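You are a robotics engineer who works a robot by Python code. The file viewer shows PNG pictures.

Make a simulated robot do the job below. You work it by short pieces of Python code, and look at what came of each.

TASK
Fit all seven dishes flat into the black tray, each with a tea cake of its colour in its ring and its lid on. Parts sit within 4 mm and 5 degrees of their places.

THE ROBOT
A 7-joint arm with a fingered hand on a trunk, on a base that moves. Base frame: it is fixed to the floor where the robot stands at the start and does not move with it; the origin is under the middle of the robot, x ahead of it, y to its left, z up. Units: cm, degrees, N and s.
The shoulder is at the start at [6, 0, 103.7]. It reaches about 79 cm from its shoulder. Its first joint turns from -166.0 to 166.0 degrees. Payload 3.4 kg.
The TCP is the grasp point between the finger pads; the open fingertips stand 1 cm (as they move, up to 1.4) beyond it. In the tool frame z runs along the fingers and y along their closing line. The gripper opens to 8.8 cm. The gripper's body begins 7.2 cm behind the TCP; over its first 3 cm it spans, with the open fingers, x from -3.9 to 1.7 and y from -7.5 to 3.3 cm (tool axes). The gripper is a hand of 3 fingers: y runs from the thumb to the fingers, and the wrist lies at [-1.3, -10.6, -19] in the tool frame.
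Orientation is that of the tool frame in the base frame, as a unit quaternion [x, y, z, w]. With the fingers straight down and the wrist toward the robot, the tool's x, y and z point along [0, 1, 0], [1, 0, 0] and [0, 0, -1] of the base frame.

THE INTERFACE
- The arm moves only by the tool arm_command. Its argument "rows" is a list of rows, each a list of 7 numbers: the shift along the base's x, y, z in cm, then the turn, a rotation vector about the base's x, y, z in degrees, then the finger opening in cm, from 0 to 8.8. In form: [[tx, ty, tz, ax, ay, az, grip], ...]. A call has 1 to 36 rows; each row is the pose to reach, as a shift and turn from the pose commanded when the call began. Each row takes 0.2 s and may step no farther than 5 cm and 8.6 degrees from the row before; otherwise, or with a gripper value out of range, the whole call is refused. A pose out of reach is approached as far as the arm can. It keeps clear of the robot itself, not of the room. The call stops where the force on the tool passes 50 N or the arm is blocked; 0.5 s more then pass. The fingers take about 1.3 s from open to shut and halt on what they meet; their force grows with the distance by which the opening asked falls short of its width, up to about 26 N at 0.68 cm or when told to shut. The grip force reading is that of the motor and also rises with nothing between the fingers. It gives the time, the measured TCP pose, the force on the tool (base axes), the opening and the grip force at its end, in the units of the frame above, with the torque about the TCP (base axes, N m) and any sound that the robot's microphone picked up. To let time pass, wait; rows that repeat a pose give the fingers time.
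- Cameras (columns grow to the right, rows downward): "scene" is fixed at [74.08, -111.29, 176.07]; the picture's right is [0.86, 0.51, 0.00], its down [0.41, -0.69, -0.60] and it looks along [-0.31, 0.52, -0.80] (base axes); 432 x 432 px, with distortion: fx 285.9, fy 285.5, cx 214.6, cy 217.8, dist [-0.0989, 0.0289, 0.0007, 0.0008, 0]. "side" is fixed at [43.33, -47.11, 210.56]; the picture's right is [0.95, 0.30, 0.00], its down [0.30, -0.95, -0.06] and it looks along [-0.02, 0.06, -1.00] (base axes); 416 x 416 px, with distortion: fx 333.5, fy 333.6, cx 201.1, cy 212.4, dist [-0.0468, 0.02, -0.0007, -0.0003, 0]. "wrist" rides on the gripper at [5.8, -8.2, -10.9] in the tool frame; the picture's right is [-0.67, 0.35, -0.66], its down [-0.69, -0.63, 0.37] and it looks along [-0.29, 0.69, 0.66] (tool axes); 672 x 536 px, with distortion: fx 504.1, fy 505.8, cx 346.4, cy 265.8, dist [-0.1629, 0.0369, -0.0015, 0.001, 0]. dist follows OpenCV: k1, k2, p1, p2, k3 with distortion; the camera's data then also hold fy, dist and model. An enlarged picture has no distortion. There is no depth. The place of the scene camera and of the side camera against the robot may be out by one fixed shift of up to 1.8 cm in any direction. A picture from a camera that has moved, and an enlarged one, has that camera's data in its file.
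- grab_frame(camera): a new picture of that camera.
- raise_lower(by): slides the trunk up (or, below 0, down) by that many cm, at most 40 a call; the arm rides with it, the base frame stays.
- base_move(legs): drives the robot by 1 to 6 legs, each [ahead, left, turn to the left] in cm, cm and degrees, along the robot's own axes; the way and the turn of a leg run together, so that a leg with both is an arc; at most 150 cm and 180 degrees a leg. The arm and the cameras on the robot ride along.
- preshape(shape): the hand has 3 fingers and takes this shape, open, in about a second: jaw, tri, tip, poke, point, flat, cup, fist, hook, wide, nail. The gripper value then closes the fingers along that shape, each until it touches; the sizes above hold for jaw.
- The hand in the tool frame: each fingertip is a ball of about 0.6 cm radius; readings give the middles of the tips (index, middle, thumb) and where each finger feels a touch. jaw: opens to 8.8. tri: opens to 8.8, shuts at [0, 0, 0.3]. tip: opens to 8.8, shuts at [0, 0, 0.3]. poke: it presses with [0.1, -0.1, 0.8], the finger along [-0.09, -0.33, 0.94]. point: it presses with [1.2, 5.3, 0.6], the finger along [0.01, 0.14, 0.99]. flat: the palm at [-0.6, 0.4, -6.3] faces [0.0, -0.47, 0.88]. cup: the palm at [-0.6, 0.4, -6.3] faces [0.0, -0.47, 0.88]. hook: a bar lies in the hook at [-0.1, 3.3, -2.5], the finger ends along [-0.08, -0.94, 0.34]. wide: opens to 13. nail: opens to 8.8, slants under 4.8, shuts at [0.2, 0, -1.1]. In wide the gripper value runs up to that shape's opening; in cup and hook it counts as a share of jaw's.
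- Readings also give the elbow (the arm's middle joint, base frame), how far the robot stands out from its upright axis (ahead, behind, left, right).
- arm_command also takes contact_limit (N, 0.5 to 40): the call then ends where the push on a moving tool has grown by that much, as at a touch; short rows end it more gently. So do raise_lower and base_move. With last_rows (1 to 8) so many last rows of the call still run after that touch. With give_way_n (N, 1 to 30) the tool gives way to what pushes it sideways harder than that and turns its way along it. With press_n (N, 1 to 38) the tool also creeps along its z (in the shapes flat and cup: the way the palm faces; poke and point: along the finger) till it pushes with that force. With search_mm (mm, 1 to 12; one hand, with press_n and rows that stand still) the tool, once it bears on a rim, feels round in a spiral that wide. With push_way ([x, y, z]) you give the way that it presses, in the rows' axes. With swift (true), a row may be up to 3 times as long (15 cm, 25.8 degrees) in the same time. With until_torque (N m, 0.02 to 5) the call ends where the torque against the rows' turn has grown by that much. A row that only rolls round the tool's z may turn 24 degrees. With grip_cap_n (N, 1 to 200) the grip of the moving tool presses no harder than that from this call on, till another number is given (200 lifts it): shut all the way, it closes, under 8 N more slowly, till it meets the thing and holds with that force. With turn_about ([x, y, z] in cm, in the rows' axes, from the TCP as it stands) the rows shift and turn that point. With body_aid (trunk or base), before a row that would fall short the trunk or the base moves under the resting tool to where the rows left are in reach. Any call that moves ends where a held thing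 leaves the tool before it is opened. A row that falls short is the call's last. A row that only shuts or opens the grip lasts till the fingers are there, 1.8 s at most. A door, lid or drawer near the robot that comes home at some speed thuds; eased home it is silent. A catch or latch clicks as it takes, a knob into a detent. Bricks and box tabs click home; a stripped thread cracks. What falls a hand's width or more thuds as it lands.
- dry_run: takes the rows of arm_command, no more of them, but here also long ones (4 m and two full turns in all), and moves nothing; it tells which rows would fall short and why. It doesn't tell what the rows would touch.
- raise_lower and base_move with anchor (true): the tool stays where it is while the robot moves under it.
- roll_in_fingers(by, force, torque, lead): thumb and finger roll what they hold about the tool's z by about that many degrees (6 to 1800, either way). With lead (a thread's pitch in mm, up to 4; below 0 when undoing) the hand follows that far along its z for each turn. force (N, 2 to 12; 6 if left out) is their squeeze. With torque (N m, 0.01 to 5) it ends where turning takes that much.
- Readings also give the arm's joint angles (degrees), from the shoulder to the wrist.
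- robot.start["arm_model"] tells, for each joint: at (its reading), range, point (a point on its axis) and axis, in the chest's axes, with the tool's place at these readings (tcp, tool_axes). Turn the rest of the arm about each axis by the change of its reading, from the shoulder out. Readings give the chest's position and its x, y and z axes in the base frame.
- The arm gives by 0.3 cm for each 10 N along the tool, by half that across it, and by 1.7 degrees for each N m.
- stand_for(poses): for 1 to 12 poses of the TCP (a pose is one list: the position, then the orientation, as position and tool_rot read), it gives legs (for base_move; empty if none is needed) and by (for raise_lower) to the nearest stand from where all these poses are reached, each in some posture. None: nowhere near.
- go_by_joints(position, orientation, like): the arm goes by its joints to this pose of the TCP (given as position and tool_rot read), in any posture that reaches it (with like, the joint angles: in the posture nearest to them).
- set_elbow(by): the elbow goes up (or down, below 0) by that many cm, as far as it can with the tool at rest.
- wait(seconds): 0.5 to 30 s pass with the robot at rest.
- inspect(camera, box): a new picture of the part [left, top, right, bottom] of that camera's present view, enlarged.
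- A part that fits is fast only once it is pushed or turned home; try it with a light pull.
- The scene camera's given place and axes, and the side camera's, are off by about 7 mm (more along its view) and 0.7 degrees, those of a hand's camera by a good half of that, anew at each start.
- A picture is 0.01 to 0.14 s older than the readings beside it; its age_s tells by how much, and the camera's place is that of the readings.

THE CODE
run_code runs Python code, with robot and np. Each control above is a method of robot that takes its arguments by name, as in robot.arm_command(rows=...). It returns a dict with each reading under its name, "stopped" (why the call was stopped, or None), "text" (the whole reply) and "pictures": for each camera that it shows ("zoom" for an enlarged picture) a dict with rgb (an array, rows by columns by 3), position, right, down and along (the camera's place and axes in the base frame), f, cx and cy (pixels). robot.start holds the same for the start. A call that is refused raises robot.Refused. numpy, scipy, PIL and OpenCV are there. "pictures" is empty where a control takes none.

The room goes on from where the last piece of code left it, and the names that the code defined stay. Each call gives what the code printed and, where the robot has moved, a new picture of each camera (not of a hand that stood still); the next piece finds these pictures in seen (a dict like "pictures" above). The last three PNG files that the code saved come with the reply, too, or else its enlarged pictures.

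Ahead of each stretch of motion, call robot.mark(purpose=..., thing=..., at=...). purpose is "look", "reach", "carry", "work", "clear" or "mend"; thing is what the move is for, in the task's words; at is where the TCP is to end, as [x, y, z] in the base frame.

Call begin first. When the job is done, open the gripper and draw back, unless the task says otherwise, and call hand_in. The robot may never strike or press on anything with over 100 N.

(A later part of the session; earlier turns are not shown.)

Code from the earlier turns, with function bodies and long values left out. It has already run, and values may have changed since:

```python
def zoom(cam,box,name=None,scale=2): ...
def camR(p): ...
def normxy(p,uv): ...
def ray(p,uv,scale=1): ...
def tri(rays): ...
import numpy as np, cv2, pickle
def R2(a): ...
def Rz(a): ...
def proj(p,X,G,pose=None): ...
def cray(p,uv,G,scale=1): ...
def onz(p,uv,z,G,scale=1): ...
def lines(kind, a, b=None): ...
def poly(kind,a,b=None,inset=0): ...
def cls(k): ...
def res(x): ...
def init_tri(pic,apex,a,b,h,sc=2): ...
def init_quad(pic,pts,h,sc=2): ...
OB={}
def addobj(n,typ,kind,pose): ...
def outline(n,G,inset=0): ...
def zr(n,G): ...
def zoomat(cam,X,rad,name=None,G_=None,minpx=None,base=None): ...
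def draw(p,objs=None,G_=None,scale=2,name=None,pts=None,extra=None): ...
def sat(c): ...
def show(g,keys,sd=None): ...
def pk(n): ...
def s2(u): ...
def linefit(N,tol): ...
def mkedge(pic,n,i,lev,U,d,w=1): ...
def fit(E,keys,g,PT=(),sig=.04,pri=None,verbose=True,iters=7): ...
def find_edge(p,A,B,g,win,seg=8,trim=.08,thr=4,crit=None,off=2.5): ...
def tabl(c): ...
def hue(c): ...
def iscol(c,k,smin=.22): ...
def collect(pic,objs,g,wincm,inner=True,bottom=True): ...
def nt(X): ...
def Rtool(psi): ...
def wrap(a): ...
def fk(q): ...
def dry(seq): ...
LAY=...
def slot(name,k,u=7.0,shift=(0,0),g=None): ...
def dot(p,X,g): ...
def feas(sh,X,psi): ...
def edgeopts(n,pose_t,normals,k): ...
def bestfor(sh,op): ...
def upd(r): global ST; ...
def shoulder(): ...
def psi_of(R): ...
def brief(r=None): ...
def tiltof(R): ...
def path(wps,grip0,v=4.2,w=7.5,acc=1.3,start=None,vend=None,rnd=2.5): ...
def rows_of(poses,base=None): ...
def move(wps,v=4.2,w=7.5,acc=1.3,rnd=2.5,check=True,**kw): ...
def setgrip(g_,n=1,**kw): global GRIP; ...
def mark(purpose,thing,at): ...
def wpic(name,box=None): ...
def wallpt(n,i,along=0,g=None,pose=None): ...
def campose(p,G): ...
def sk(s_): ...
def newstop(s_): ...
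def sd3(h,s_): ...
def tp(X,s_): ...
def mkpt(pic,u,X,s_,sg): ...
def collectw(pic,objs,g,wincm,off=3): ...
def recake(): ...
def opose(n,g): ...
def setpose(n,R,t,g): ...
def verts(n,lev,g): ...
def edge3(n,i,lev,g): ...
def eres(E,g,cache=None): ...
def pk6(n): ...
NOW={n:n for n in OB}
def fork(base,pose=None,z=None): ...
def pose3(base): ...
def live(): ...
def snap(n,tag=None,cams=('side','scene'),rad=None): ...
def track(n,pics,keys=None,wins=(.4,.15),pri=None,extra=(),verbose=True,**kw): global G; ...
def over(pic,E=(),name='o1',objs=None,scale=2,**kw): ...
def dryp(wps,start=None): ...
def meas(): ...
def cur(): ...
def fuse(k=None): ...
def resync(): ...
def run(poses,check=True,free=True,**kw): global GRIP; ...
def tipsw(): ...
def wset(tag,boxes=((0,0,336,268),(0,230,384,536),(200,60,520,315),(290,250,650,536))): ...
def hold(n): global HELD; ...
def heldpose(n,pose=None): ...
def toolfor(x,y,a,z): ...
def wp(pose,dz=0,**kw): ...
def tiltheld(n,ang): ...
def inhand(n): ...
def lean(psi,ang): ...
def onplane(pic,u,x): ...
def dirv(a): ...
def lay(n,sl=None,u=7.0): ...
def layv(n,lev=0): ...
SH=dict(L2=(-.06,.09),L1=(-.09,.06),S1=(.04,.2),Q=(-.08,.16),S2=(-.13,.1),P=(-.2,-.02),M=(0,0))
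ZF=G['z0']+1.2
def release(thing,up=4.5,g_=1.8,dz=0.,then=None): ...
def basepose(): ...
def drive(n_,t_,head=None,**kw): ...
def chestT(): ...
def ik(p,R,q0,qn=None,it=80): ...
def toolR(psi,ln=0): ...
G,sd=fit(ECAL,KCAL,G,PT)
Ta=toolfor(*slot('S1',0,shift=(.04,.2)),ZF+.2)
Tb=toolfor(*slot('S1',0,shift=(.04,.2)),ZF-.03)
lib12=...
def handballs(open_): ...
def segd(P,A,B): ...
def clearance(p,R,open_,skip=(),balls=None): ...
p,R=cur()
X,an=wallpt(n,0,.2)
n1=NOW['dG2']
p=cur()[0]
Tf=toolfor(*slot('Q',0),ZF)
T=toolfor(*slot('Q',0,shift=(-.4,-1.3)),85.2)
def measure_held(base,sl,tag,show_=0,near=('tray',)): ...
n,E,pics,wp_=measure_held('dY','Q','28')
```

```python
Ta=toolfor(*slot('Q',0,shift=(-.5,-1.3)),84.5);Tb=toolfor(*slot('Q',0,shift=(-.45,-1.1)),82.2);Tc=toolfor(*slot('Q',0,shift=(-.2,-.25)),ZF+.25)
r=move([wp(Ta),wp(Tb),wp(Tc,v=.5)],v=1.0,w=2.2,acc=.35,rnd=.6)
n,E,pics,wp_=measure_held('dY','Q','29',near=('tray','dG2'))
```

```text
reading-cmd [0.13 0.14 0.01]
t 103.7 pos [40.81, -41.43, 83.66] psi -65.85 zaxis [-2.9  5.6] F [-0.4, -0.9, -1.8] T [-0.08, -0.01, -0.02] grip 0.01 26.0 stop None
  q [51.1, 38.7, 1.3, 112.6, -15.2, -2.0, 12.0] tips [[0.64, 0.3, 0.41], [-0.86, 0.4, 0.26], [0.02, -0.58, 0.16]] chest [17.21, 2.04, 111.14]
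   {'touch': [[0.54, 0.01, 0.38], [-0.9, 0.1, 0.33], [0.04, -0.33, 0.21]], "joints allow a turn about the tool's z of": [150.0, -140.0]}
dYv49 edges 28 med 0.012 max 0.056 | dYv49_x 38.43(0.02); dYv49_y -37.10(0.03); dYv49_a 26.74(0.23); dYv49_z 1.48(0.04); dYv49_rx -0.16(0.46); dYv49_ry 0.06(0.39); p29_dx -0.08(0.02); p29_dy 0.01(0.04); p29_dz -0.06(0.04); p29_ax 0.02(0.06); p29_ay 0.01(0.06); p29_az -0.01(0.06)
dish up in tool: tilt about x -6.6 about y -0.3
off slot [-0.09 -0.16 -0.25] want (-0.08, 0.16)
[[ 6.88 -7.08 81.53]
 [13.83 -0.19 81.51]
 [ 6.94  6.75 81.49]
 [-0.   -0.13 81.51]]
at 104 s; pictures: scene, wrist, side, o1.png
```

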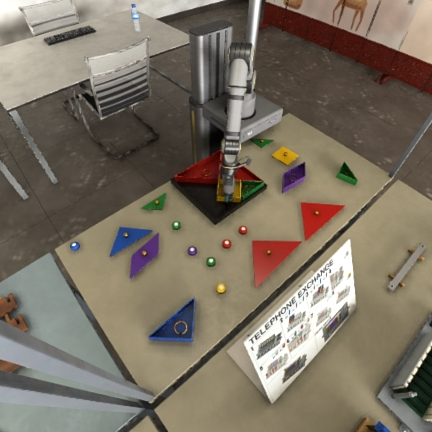

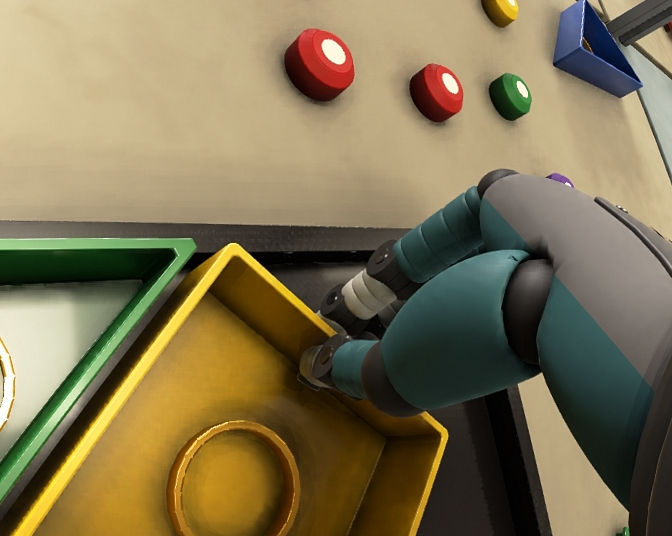

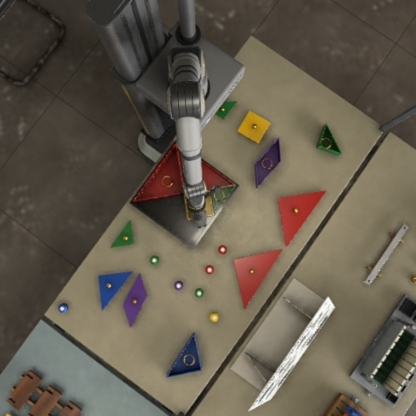

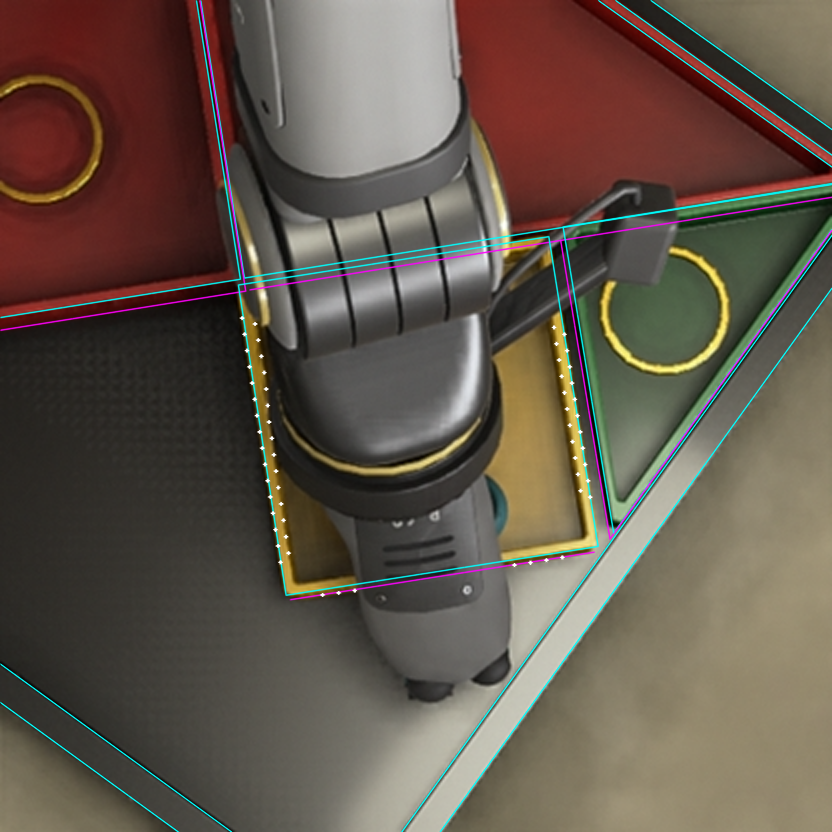

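```python
def setdown(sl,sh=None,dz=-.04):
    sh=sh or SH[sl];Ta=toolfor(*slot(sl,0,shift=sh),ZF+.18);Tb=toolfor(*slot(sl,0,shift=sh),ZF+dz)
    return move([wp(Ta),wp(Tb)],v=.3,w=.8,acc=.2,rnd=0)
def placed(base,sl,name='o1',show_=0):
    n=fork(base,slot(sl,0,shift=SH[sl]),z=1.2);pics=snap(n);E=track(n,pics,wins=(.3,.12));print('  ',sl,lay(n,sl));over(pics[show_],E,name);return n
setdown('Q',(-.06,.16))
p,R=cur();mark('clear','yellow dish',p+[0,0,4])
run([(p,R,1.5)],check=False,free=False)
n=fork('dG1');E=track(n,snap(n),wins=(.4,.15))
X,an=wallpt(n,0,.2)
mark('reach','far small green dish',np.r_[X,82.3])
r=move([dict(p=p+[0,0,4.2]),dict(p=np.r_[X,87],psi=an,tilt=lean(an,0),grip=1.8,arc=.5),dict(p=np.r_[X,82.3],v=1.6)],v=4,acc=.9,rnd=2)
placed('dY','Q')
pics=snap(n);E=track(n,pics,wins=(.4,.15));over(pics[1],E,'o2')
```

```text
reading-cmd [-0.05 -0.07  0.02]
t 104.6 pos [40.8, -41.32, 83.33] psi -65.85 zaxis [-2.9  5.6] F [-0.1, 0.3, 0.0] T [-0.06, -0.06, -0.02] grip 0.01 25.4 stop None
  q [50.4, 39.0, 0.7, 113.0, -15.0, -2.8, 12.1] tips [[0.64, 0.3, 0.41], [-0.86, 0.4, 0.26], [0.02, -0.58, 0.16]] chest [17.21, 2.04, 111.14]
   {'touch': [[0.47, 0.08, 0.38], [-0.87, 0.13, 0.3], [-0.02, -0.32, 0.14]], "joints allow a turn about the tool's z of": [150.0, -140.0]}
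  reading-cmd [ 0.    0.06 -0.03]
dG1v51 edges 11 med 0.011 max 0.030 | dG1v51_x 78.31(0.02); dG1v51_y 1.46(0.02); dG1v51_a -226.66(0.24)
  reading-cmd [ 0.11  0.05 -0.02]
t 110.8 pos [80.24, 3.5, 82.28] psi 43.23 zaxis [-0.2 -0.1] F [-0.1, 0.3, -0.2] T [0.01, 0.01, -0.02] grip 1.64 0.1 stop None
  q [16.7, 80.4, 56.2, 66.5, -41.4, 31.4, -37.9] tips [[0.52, 1.5, 0.37], [-0.92, 1.47, 0.27], [-0.05, -1.52, 0.31]] chest [17.32, 2.14, 111.08]
   {"joints allow a turn about the tool's z of": [120.0, -30.0]}
dYv53 edges 11 med 0.008 max 0.029 | dYv53_x 38.44(0.01); dYv53_y -36.85(0.02); dYv53_a 26.77(0.30)
   Q [-0.16  0.08 -0.22]
dG1v51 edges 9 med 0.010 max 0.035 | dG1v51_x 78.31(0.02); dG1v51_y 1.46(0.03); dG1v51_a -226.68(0.28)
at 111 s; pictures: scene, wrist, side, o1.png, o2.png
```

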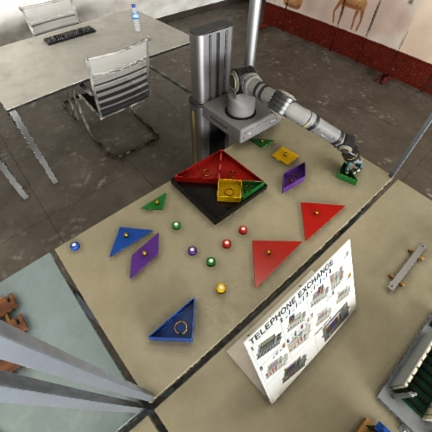

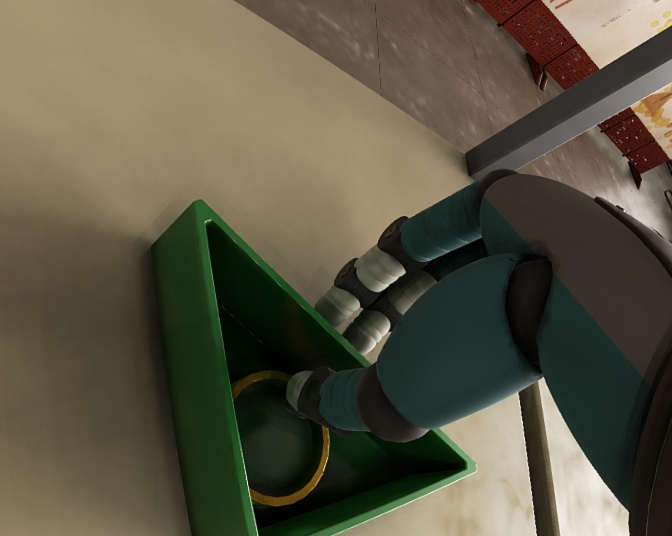

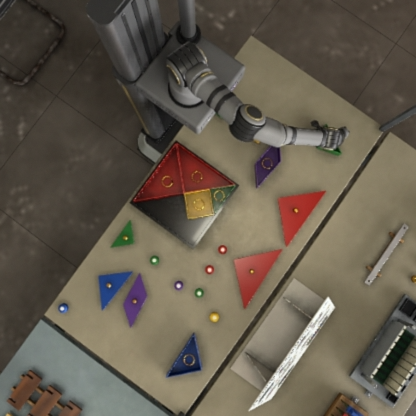

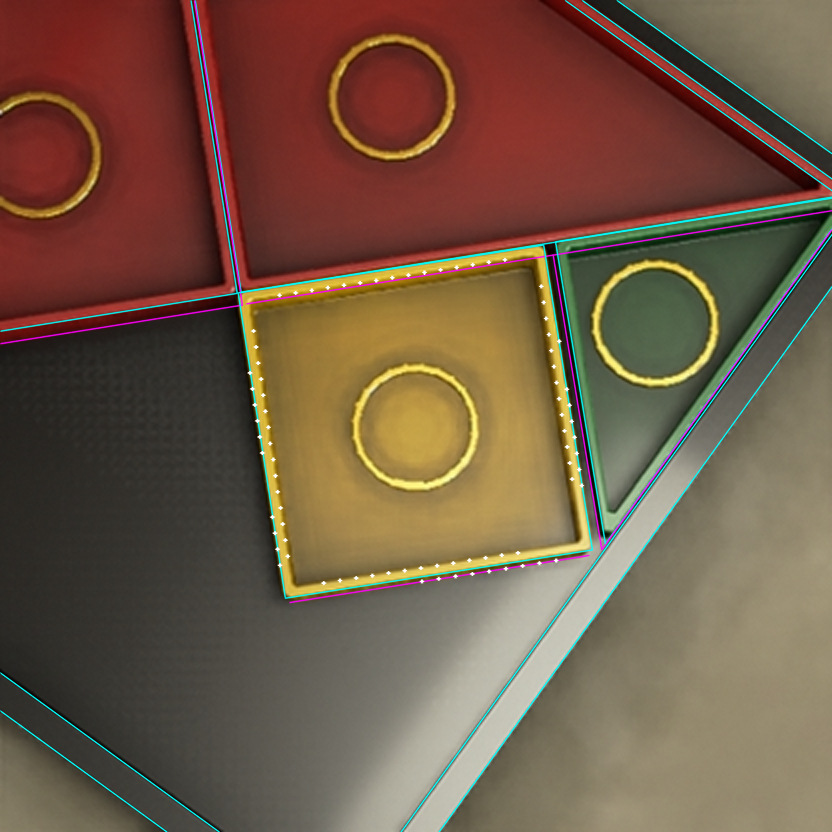

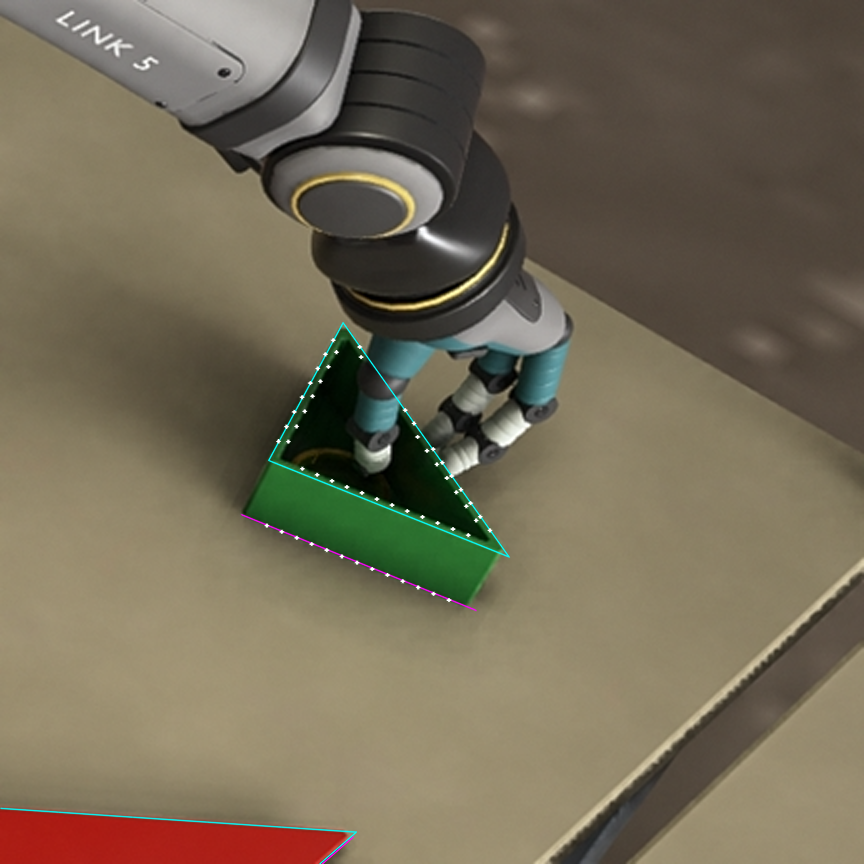

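```python
setgrip(0,2)
hold(n);p=cur()[0];SH['S2']=(-.11,.12)
Tf=toolfor(*slot('S2',0),ZF);T=toolfor(*slot('S2',0,shift=(-.1,-1.3)),85.2);print(psi_of(T[1]))
mark('carry','far small green dish',Tf[0])
r=move([dict(p=p+[0,0,5.8]),wp(T,.8,arc=.5),wp(T)],v=3.5,w=7,acc=.55,rnd=2.5)
n,E,pics,wp_=measure_held('dG1','S2','30',near=('tray','dY'))
```

```text
t 112.3 pos [80.24, 3.5, 82.26] psi 43.23 zaxis [-0.2 -0.1] F [0.6, -1.0, 0.2] T [0.01, -0.02, -0.02] grip 0.0 26.1 stop None
  q [16.7, 80.4, 56.2, 66.6, -41.4, 31.3, -37.9] tips [[0.59, 0.39, 0.33], [-0.83, 0.63, 0.26], [-0.16, -0.53, 0.24]] chest [17.32, 2.14, 111.08]
   {'mean force': [0.2, 0.15, 0.17], 'touch': [[0.52, 0.1, 0.26], [-0.74, 0.17, 0.31], [0.0, -0.21, 0.2]], "joints allow a turn about the tool's z of": [120.0, -30.0]}
-108.00280764888113
  reading-cmd [ 0.05 -0.09  0.07]
t 118.6 pos [29.54, -42.64, 87.54] psi -107.83 zaxis [ 0.2 -0.1] F [-0.4, -1.3, -1.3] T [-0.04, 0.01, 0.0] grip 0.0 25.7 stop None
  q [17.9, 37.0, -41.2, 122.9, 15.7, -1.8, 26.7] tips [[0.59, 0.39, 0.33], [-0.92, 0.52, 0.29], [0.08, -0.51, 0.29]] chest [17.3, 1.97, 111.06]
   {'touch': [[0.65, 0.08, 0.31], [-0.89, 0.23, 0.19], [-0.03, -0.15, 0.18]], "joints allow a turn about the tool's z of": [170.0, -40.0]}
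dG1v56 edges 31 med 0.005 max 0.028 | dG1v56_x 29.99(0.03); dG1v56_y -39.78(0.03); dG1v56_a -15.78(0.25); dG1v56_z 5.28(0.04); dG1v56_rx 0.10(0.53); dG1v56_ry -1.77(0.35); p30_dx -0.02(0.03); p30_dy 0.05(0.04); p30_dz -0.03(0.05); p30_ax 0.01(0.06); p30_ay 0.00(0.06); p30_az -0.01(0.06)
dish up in tool: tilt about x 0.6 about y -1.6
off slot [-0.29 -1.21  2.22] want (-0.11, 0.12)
[[-7.03 -8.42 85.08]
 [ 6.67 -7.89 85.48]
 [-0.45 -1.3  85.35]]
at 119 s; pictures: scene, wrist, side, o1.png
```

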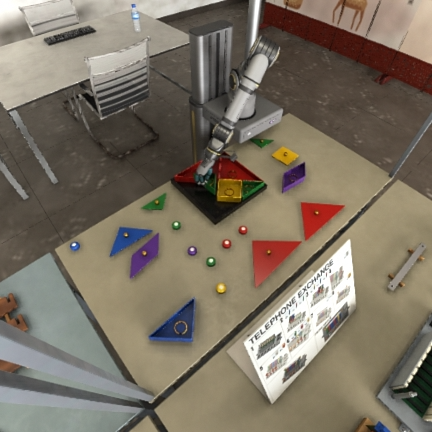

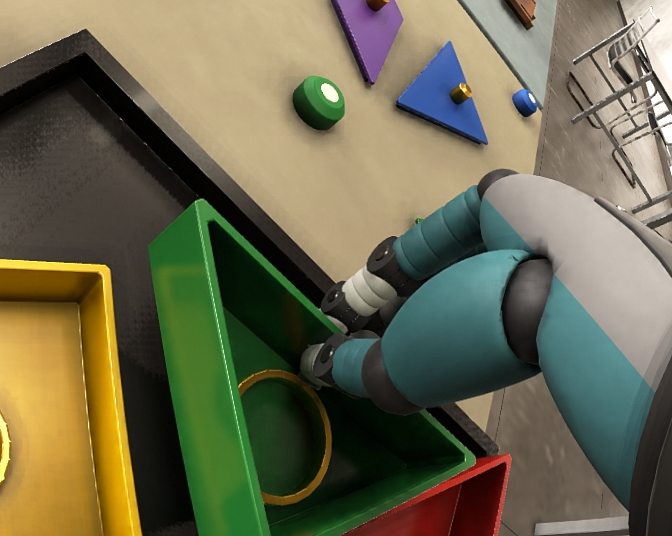

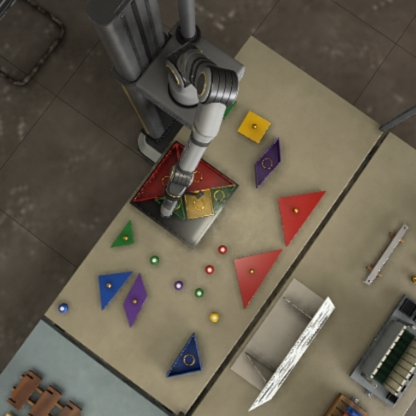

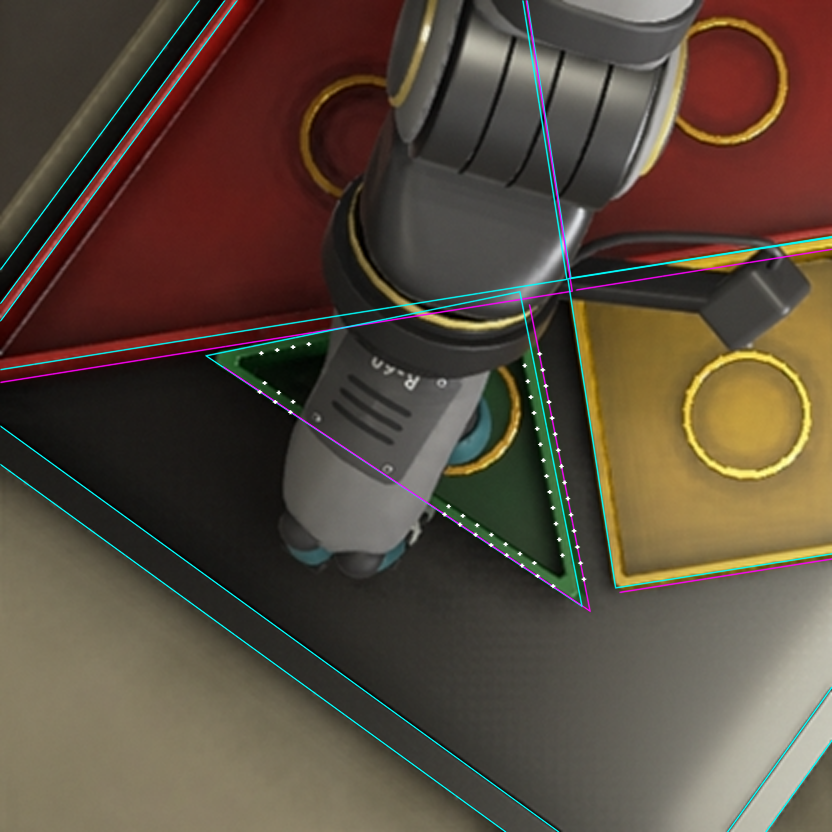

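```python
Ta=toolfor(*slot('S2',0,shift=(-.1,-1.2)),84.5);Tb=toolfor(*slot('S2',0,shift=(-.1,-1.0)),82.2);Tc=toolfor(*slot('S2',0,shift=(-.11,-.25)),ZF+.25)
r=move([wp(Ta),wp(Tb),wp(Tc,v=.5)],v=1.1,w=2.2,acc=.4,rnd=.6)
n,E,pics,wp_=measure_held('dG1','S2','31',near=('tray','dY'))
```

```text
reading-cmd [ 0.1   0.05 -0.14]
t 120.3 pos [30.03, -41.64, 83.52] psi -110.39 zaxis [-1.5 -0.2] F [-0.5, 0.1, -0.2] T [0.01, -0.01, 0.01] grip 0.0 26.2 stop None
  q [14.6, 46.3, -40.7, 121.7, 20.5, -4.6, 31.0] tips [[0.59, 0.39, 0.33], [-0.92, 0.52, 0.29], [0.08, -0.51, 0.29]] chest [17.31, 1.98, 111.06]
   {'touch': [[0.6, 0.06, 0.3], [-0.81, 0.07, 0.28], [-0.02, -0.12, 0.22]], "joints allow a turn about the tool's z of": [170.0, -50.0]}
dG1v58 edges 24 med 0.003 max 0.030 | dG1v58_x 30.53(0.04); dG1v58_y -38.91(0.03); dG1v58_a -18.24(0.26); dG1v58_z 1.34(0.04); dG1v58_rx 0.47(0.62); dG1v58_ry -0.20(0.44); p31_dx 0.01(0.04); p31_dy 0.02(0.03); p31_dz 0.03(0.03); p31_ax -0.00(0.06); p31_ay 0.00(0.06); p31_az -0.01(0.06)
dish up in tool: tilt about x 1.2 about y -1.6
off slot [-0.05 -0.22 -0.23] want (-0.11, 0.12)
[[-6.92 -7.13 81.34]
 [ 6.8  -7.19 81.35]
 [-0.03 -0.31 81.4 ]]
at 120 s; pictures: scene, wrist, side, o1.png
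```

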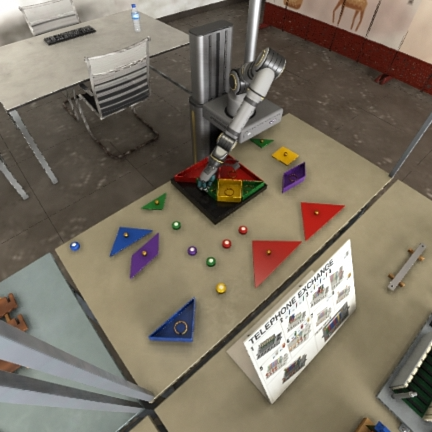

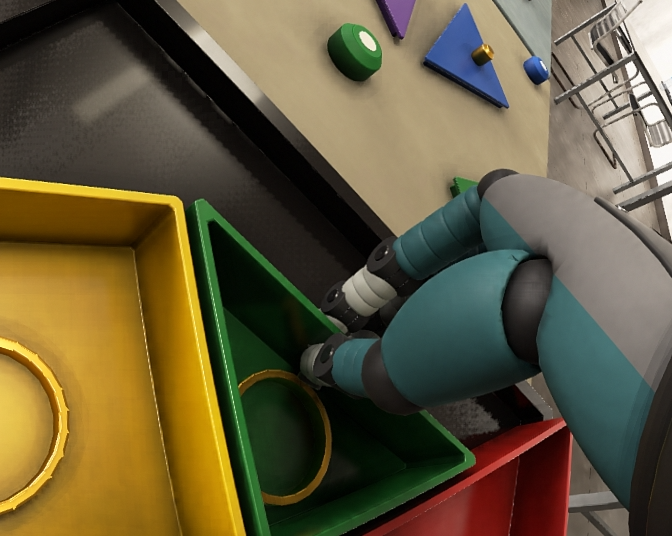

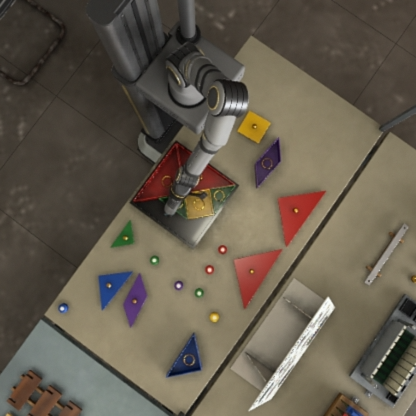

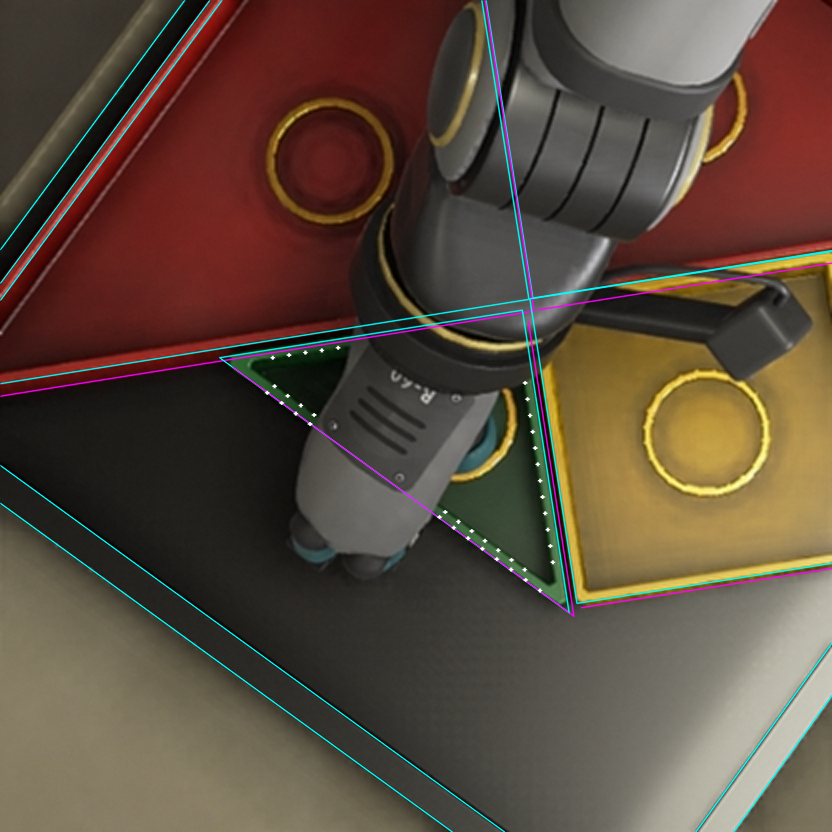

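```python
setdown('S2',(-.1,.15))
p,R=cur();mark('clear','far small green dish',p+[0,0,4])
run([(p,R,1.5)],check=False,free=False)
n=fork('dP');E=track(n,snap(n),wins=(.4,.15))
X,an=wallpt(n,2,.2)
mark('reach','purple dish',np.r_[X,82.5])
r=move([dict(p=p+[0,0,4.2]),dict(p=np.r_[X,87.2],psi=an,tilt=lean(an,-3),grip=1.8,arc=.5),dict(p=np.r_[X,82.5],v=1.6)],v=4,acc=.9,rnd=2)
placed('dY','Q');placed('dG1','S2')
pics=snap(n);E=track(n,pics,wins=(.4,.15));over(pics[1],E,'o2')
```

```text
reading-cmd [ 0.01 -0.03 -0.05]
t 121.3 pos [30.04, -41.32, 83.43] psi -110.27 zaxis [-1.9 -0.5] F [0.6, 0.1, 1.2] T [0.0, -0.04, -0.01] grip 0.0 26.0 stop None
  q [13.3, 46.8, -41.3, 122.5, 21.1, -5.2, 31.3] tips [[0.59, 0.39, 0.33], [-0.92, 0.52, 0.29], [0.08, -0.51, 0.29]] chest [17.31, 1.99, 111.07]
   {'touch': [[0.67, 0.1, 0.33], [-0.9, 0.15, 0.24], [0.05, -0.22, 0.25]], "joints allow a turn about the tool's z of": [170.0, -360.0]}
  reading-cmd [-0.11  0.01 -0.12]
dPv60 edges 14 med 0.020 max 0.092 | dPv60_x 58.74(0.01); dPv60_y -13.37(0.03); dPv60_a -113.90(0.11)
  reading-cmd [ 0.01 -0.02 -0.03]
t 126.7 pos [61.83, -14.54, 82.47] psi -23.92 zaxis [-2.8  1.3] F [0.5, 0.1, 0.5] T [0.04, -0.01, -0.01] grip 1.67 0.0 stop None
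  q [-6.8, 37.0, -10.2, 123.7, -12.8, -14.5, 19.0] tips [[0.48, 1.4, 0.34], [-0.89, 1.56, 0.3], [-0.17, -1.62, 0.28]] chest [17.34, 2.02, 111.1]
   {"joints allow a turn about the tool's z of": [190.0, -20.0]}
dYv62 edges 10 med 0.008 max 0.021 | dYv62_x 38.44(0.02); dYv62_y -36.84(0.02); dYv62_a 26.78(0.32)
   Q [-0.16  0.09 -0.22]
dG1v64 edges 7 med 0.019 max 0.046 | dG1v64_x 30.52(0.03); dG1v64_y -38.54(0.02); dG1v64_a -18.11(0.33)
   S2 [-0.17  0.13 -0.11]
dPv60 edges 11 med 0.022 max 0.151 | dPv60_x 58.73(0.01); dPv60_y -13.37(0.03); dPv60_a -113.85(0.13)
at 127 s; pictures: scene, wrist, side, o1.png, o2.png
```

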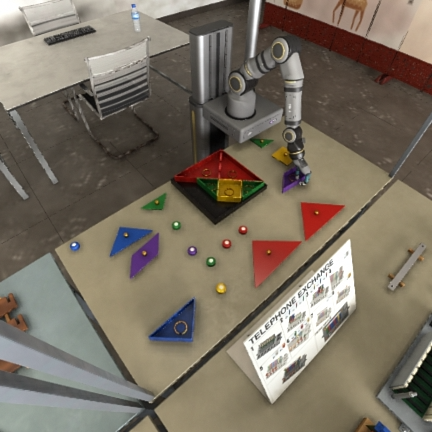

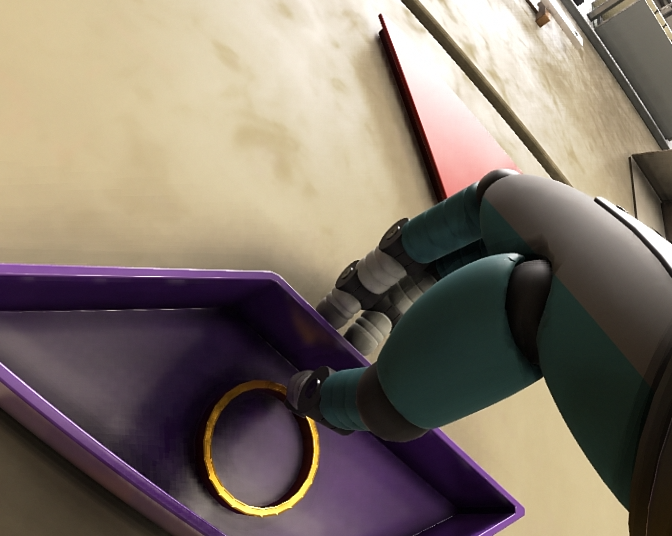

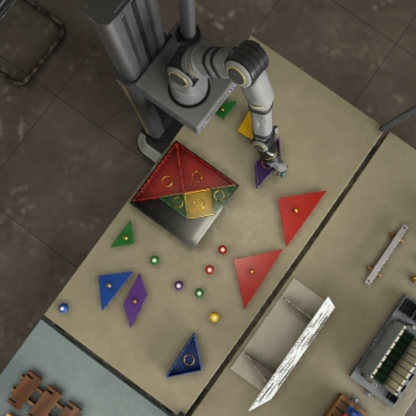

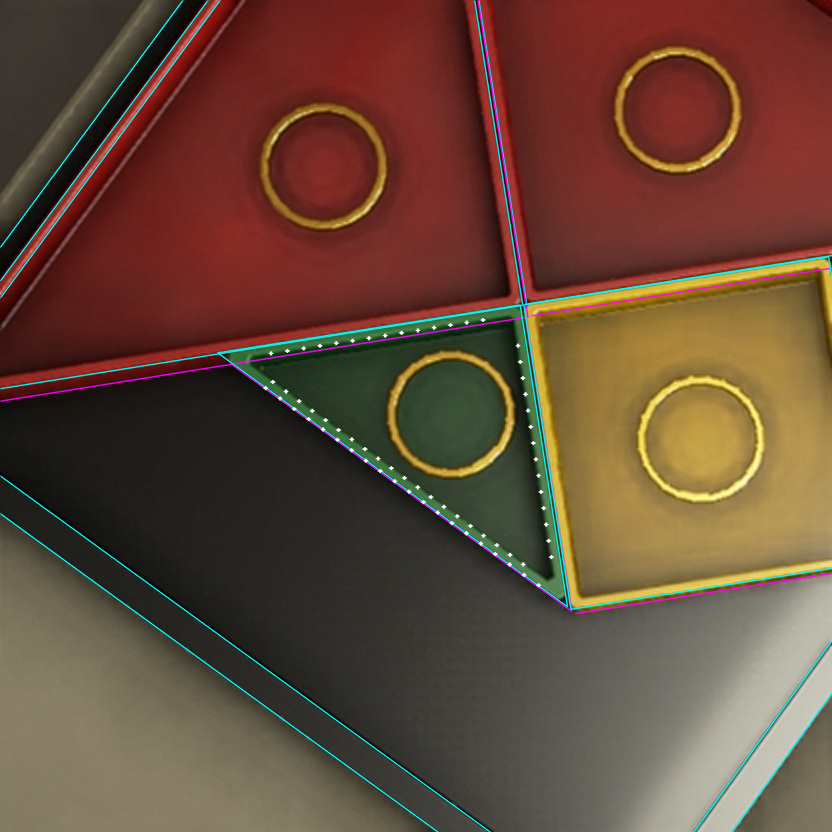

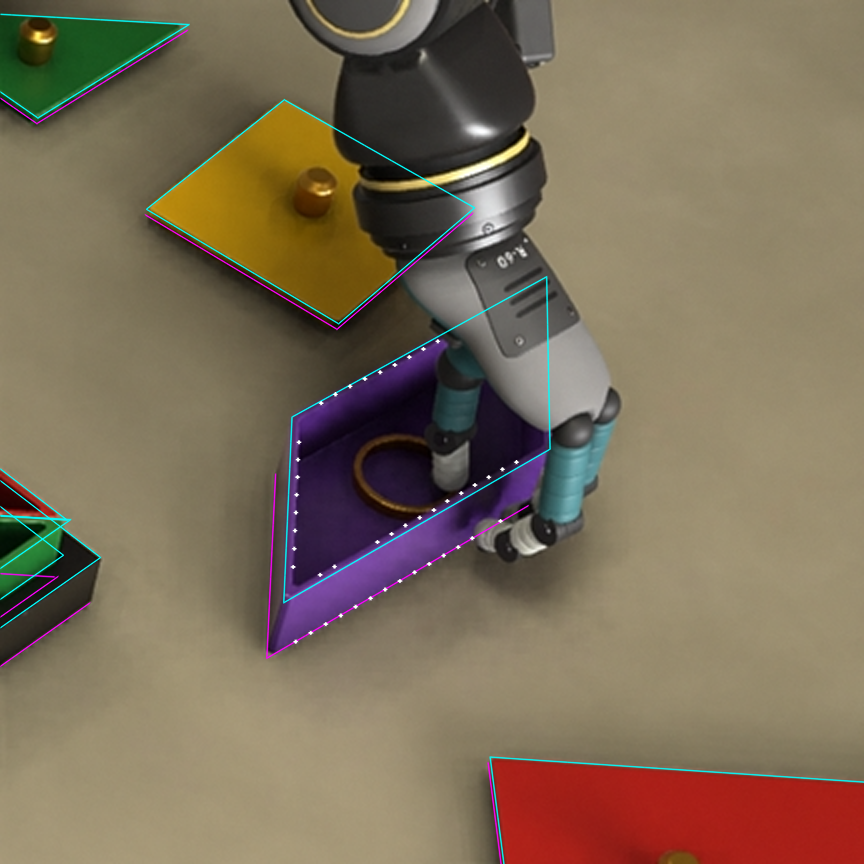

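```python
setgrip(0,2)
hold(n);p=cur()[0]
LAY['P']=(-.5,-1.5,180)   # edge 2 faces the right wall
Tf=toolfor(*slot('P',0),ZF);T=toolfor(*slot('P',0,shift=(.8,-.7)),85.3);print(psi_of(T[1]))
mark('carry','purple dish',Tf[0])
r=move([dict(p=p+[0,0,6.2]),wp(T,.9,arc=.5),wp(T)],v=3.2,w=5.5,acc=.5,rnd=2.5)
n,E,pics,wp_=measure_held('dP','P','32',near=('tray',))
```

```text
t 128.2 pos [61.83, -14.55, 82.45] psi -24.07 zaxis [-2.6  1.6] F [0.2, -0.2, 0.0] T [-0.01, -0.09, 0.01] grip 0.0 26.3 stop None
  q [-6.8, 37.1, -10.3, 123.8, -12.7, -14.6, 19.0] tips [[0.53, 0.51, 0.33], [-0.81, 0.6, 0.24], [0.01, -0.37, 0.33]] chest [17.34, 2.02, 111.1]
   {'mean force': [0.18, 0.1, 0.47], 'touch': [[0.5, 0.14, 0.37], [-0.83, 0.28, 0.32], [0.07, -0.11, 0.26]], "joints allow a turn about the tool's z of": [190.0, -20.0]}
-108.05370920105179
  reading-cmd [ 0.14 -0.22 -0.03]
t 133.7 pos [25.19, -48.04, 87.74] psi -107.96 zaxis [0.9 2.6] F [-0.6, 0.1, -1.3] T [-0.03, 0.0, -0.01] grip 0.0 26.2 stop None
  q [42.5, 38.5, -26.4, 109.1, -0.8, 4.9, 30.5] tips [[0.46, 0.4, 0.32], [-0.95, 0.59, 0.22], [-0.01, -0.5, 0.35]] chest [17.28, 1.95, 111.1]
   {'touch': [[0.54, 0.14, 0.36], [-1.0, 0.18, 0.31], [0.03, -0.2, 0.18]], "joints allow a turn about the tool's z of": [120.0, -150.0]}
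dPv67 edges 25 med 0.008 max 0.068 | dPv67_x 25.64(0.03); dPv67_y -44.67(0.02); dPv67_a 164.51(0.09); dPv67_z 5.28(0.03); dPv67_rx -0.27(0.40); dPv67_ry 0.03(0.21); p32_dx -0.04(0.04); p32_dy 0.04(0.02); p32_dz 0.03(0.04); p32_ax 0.00(0.06); p32_ay 0.01(0.06); p32_az -0.02(0.06)
dish up in tool: tilt about x -3.2 about y -0.0
off slot [ 0.59 -0.81  2.51] want (-0.2, -0.02)
[[  7.26  -7.44  85.3 ]
 [ -6.54  -8.04  85.29]
 [-13.08 -15.19  85.32]
 [  0.72 -14.58  85.33]]
at 134 s; pictures: scene, wrist, side, o1.png
```

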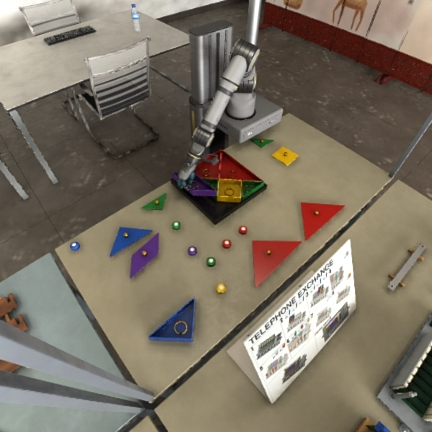

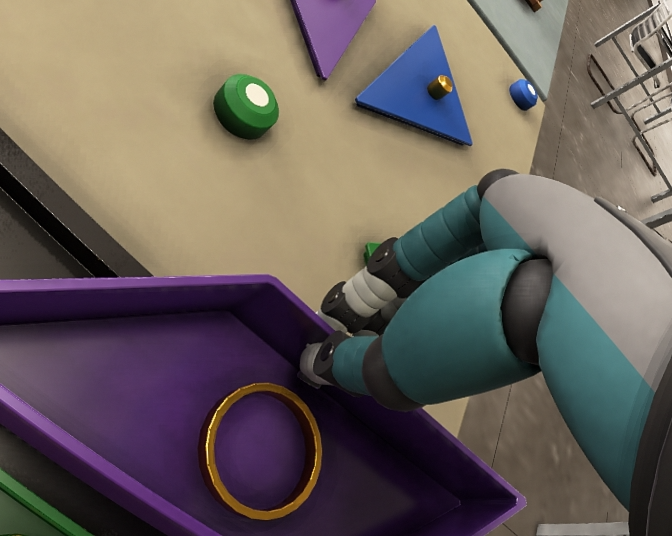

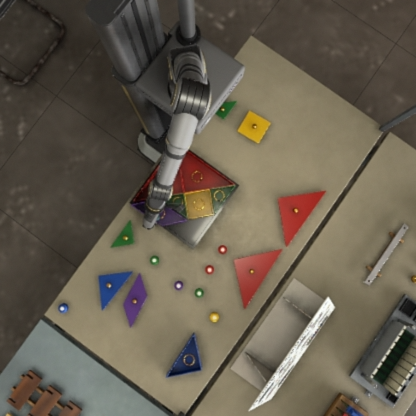

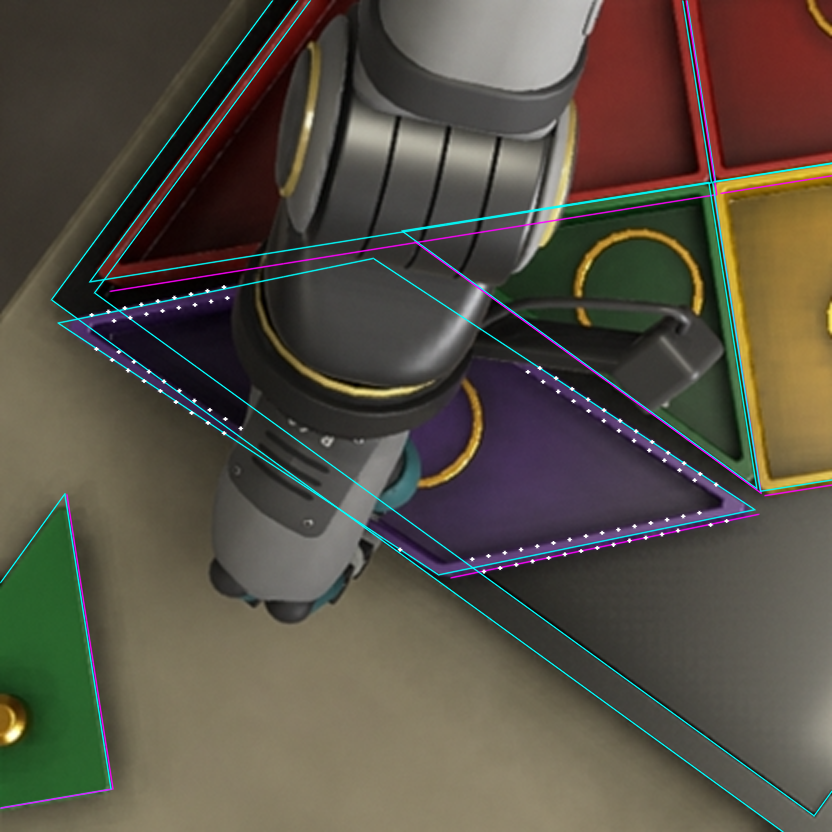

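```python
Ta=toolfor(*slot('P',0,shift=(.7,-.6)),84.6);Tb=toolfor(*slot('P',0,shift=(.6,-.4)),83.7);Tc=toolfor(*slot('P',0,shift=(.5,.04)),83.0)
r=move([wp(Ta),wp(Tb),wp(Tc,v=.5)],v=.8,w=1.8,acc=.35,rnd=.5)
n,E,pics,wp_=measure_held('dP','P','33',near=('tray','dG1'))
```

```text
reading-cmd [-0.21 -0.01 -0.18]
t 135.2 pos [24.9, -47.01, 85.26] psi -110.28 zaxis [1. 3.] F [0.2, 0.1, -0.7] T [-0.04, 0.01, 0.01] grip 0.0 26.0 stop None
  q [39.6, 42.3, -28.6, 110.3, 1.3, 2.1, 33.5] tips [[0.46, 0.4, 0.32], [-0.95, 0.59, 0.22], [-0.01, -0.5, 0.35]] chest [17.29, 1.96, 111.1]
   {'touch': [[0.52, 0.1, 0.37], [-1.01, 0.28, 0.26], [0.05, -0.08, 0.24]], "joints allow a turn about the tool's z of": [120.0, -160.0]}
dPv69 edges 26 med 0.016 max 0.132 | dPv69_x 25.69(0.03); dPv69_y -43.77(0.02); dPv69_a 162.10(0.10); dPv69_z 2.93(0.03); dPv69_rx -0.58(0.49); dPv69_ry 0.27(0.27); p33_dx -0.07(0.04); p33_dy -0.01(0.02); p33_dz -0.04(0.04); p33_ax 0.00(0.06); p33_ay 0.01(0.06); p33_az 0.01(0.06)
dish up in tool: tilt about x -3.9 about y -0.0
off slot [0.35 0.06 0.1 ] want (-0.2, -0.02)
[[  7.18  -7.    82.91]
 [ -6.63  -7.02  82.92]
 [-13.47 -13.88  83.01]
 [  0.34 -13.86  82.99]]
at 135 s; pictures: scene, wrist, side, o1.png
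```

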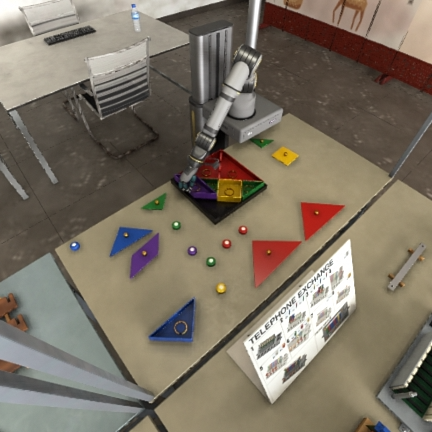

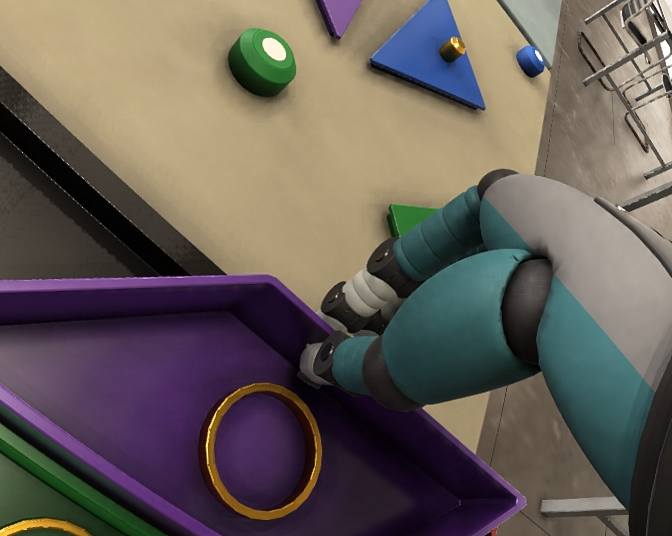

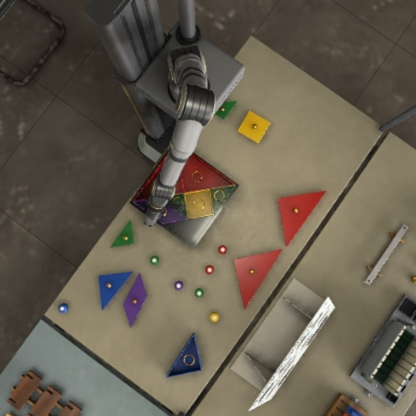

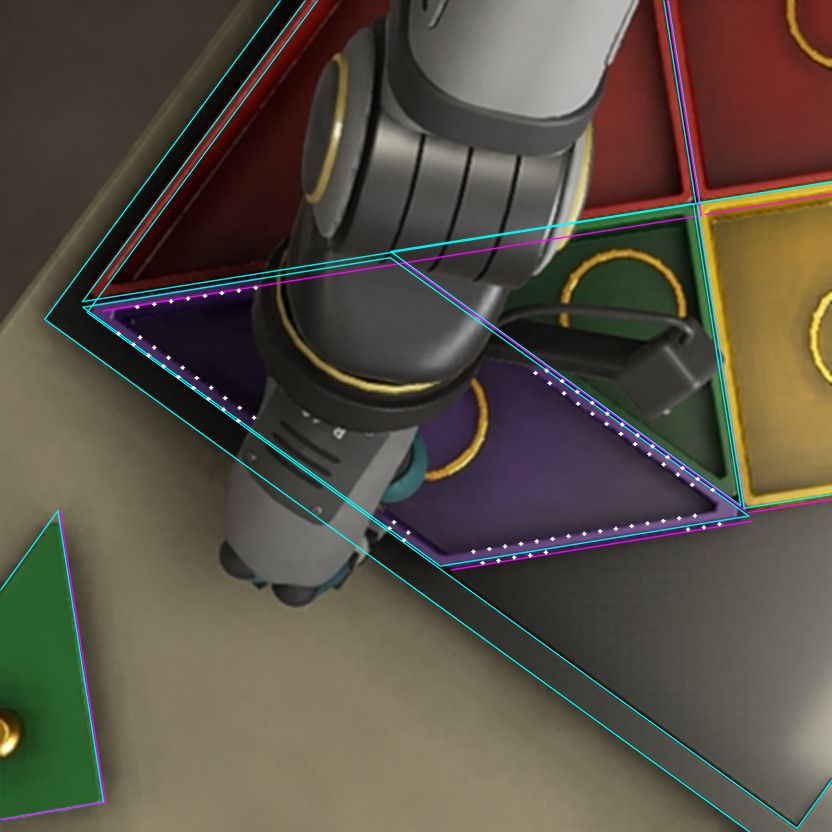

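```python
SH['P']=(-.17,.06)
Ta=toolfor(*slot('P',0,shift=(.3,.06)),81.9);Tb=toolfor(*slot('P',0,shift=SH['P']),ZF+.2);Tc=toolfor(*slot('P',0,shift=SH['P']),ZF)
r=move([wp(Ta),wp(Tb,v=.35),wp(Tc,v=.25)],v=.5,w=1.0,acc=.25,rnd=.2,contact_limit=4)
n,E,pics,wp_=measure_held('dP','P','34',near=('tray','dG1'))
```

```text
reading-cmd [-0.05 -0.08 -0.01]
t 136.6 pos [24.51, -46.94, 83.63] psi -110.86 zaxis [1.5 3.7] F [0.6, -0.9, -0.8] T [-0.01, 0.0, -0.03] grip 0.0 26.1 stop None
  q [42.5, 44.6, -26.2, 109.4, 1.5, 1.0, 33.3] tips [[0.46, 0.4, 0.32], [-0.95, 0.59, 0.22], [-0.01, -0.5, 0.35]] chest [17.29, 1.95, 111.1]
   {'touch': [[0.46, 0.2, 0.43], [-0.94, 0.22, 0.25], [-0.04, -0.27, 0.22]], "joints allow a turn about the tool's z of": [120.0, -150.0]}
dPv71 edges 23 med 0.013 max 0.130 | dPv71_x 25.27(0.04); dPv71_y -43.53(0.03); dPv71_a 161.78(0.12); dPv71_z 1.30(0.04); dPv71_rx 1.10(0.59); dPv71_ry -0.28(0.29); p34_dx 0.04(0.04); p34_dy -0.02(0.03); p34_dz 0.06(0.04); p34_ax -0.02(0.06); p34_ay -0.01(0.06); p34_az -0.01(0.06)
dish up in tool: tilt about x -2.8 about y 0.1
off slot [-0.12  0.16 -0.21] want (-0.17, 0.06)
[[  6.72  -6.95  81.38]
 [ -7.09  -6.9   81.4 ]
 [-13.96 -13.72  81.27]
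 [ -0.15 -13.77  81.26]]
at 137 s; pictures: scene, wrist, side, o1.png
```

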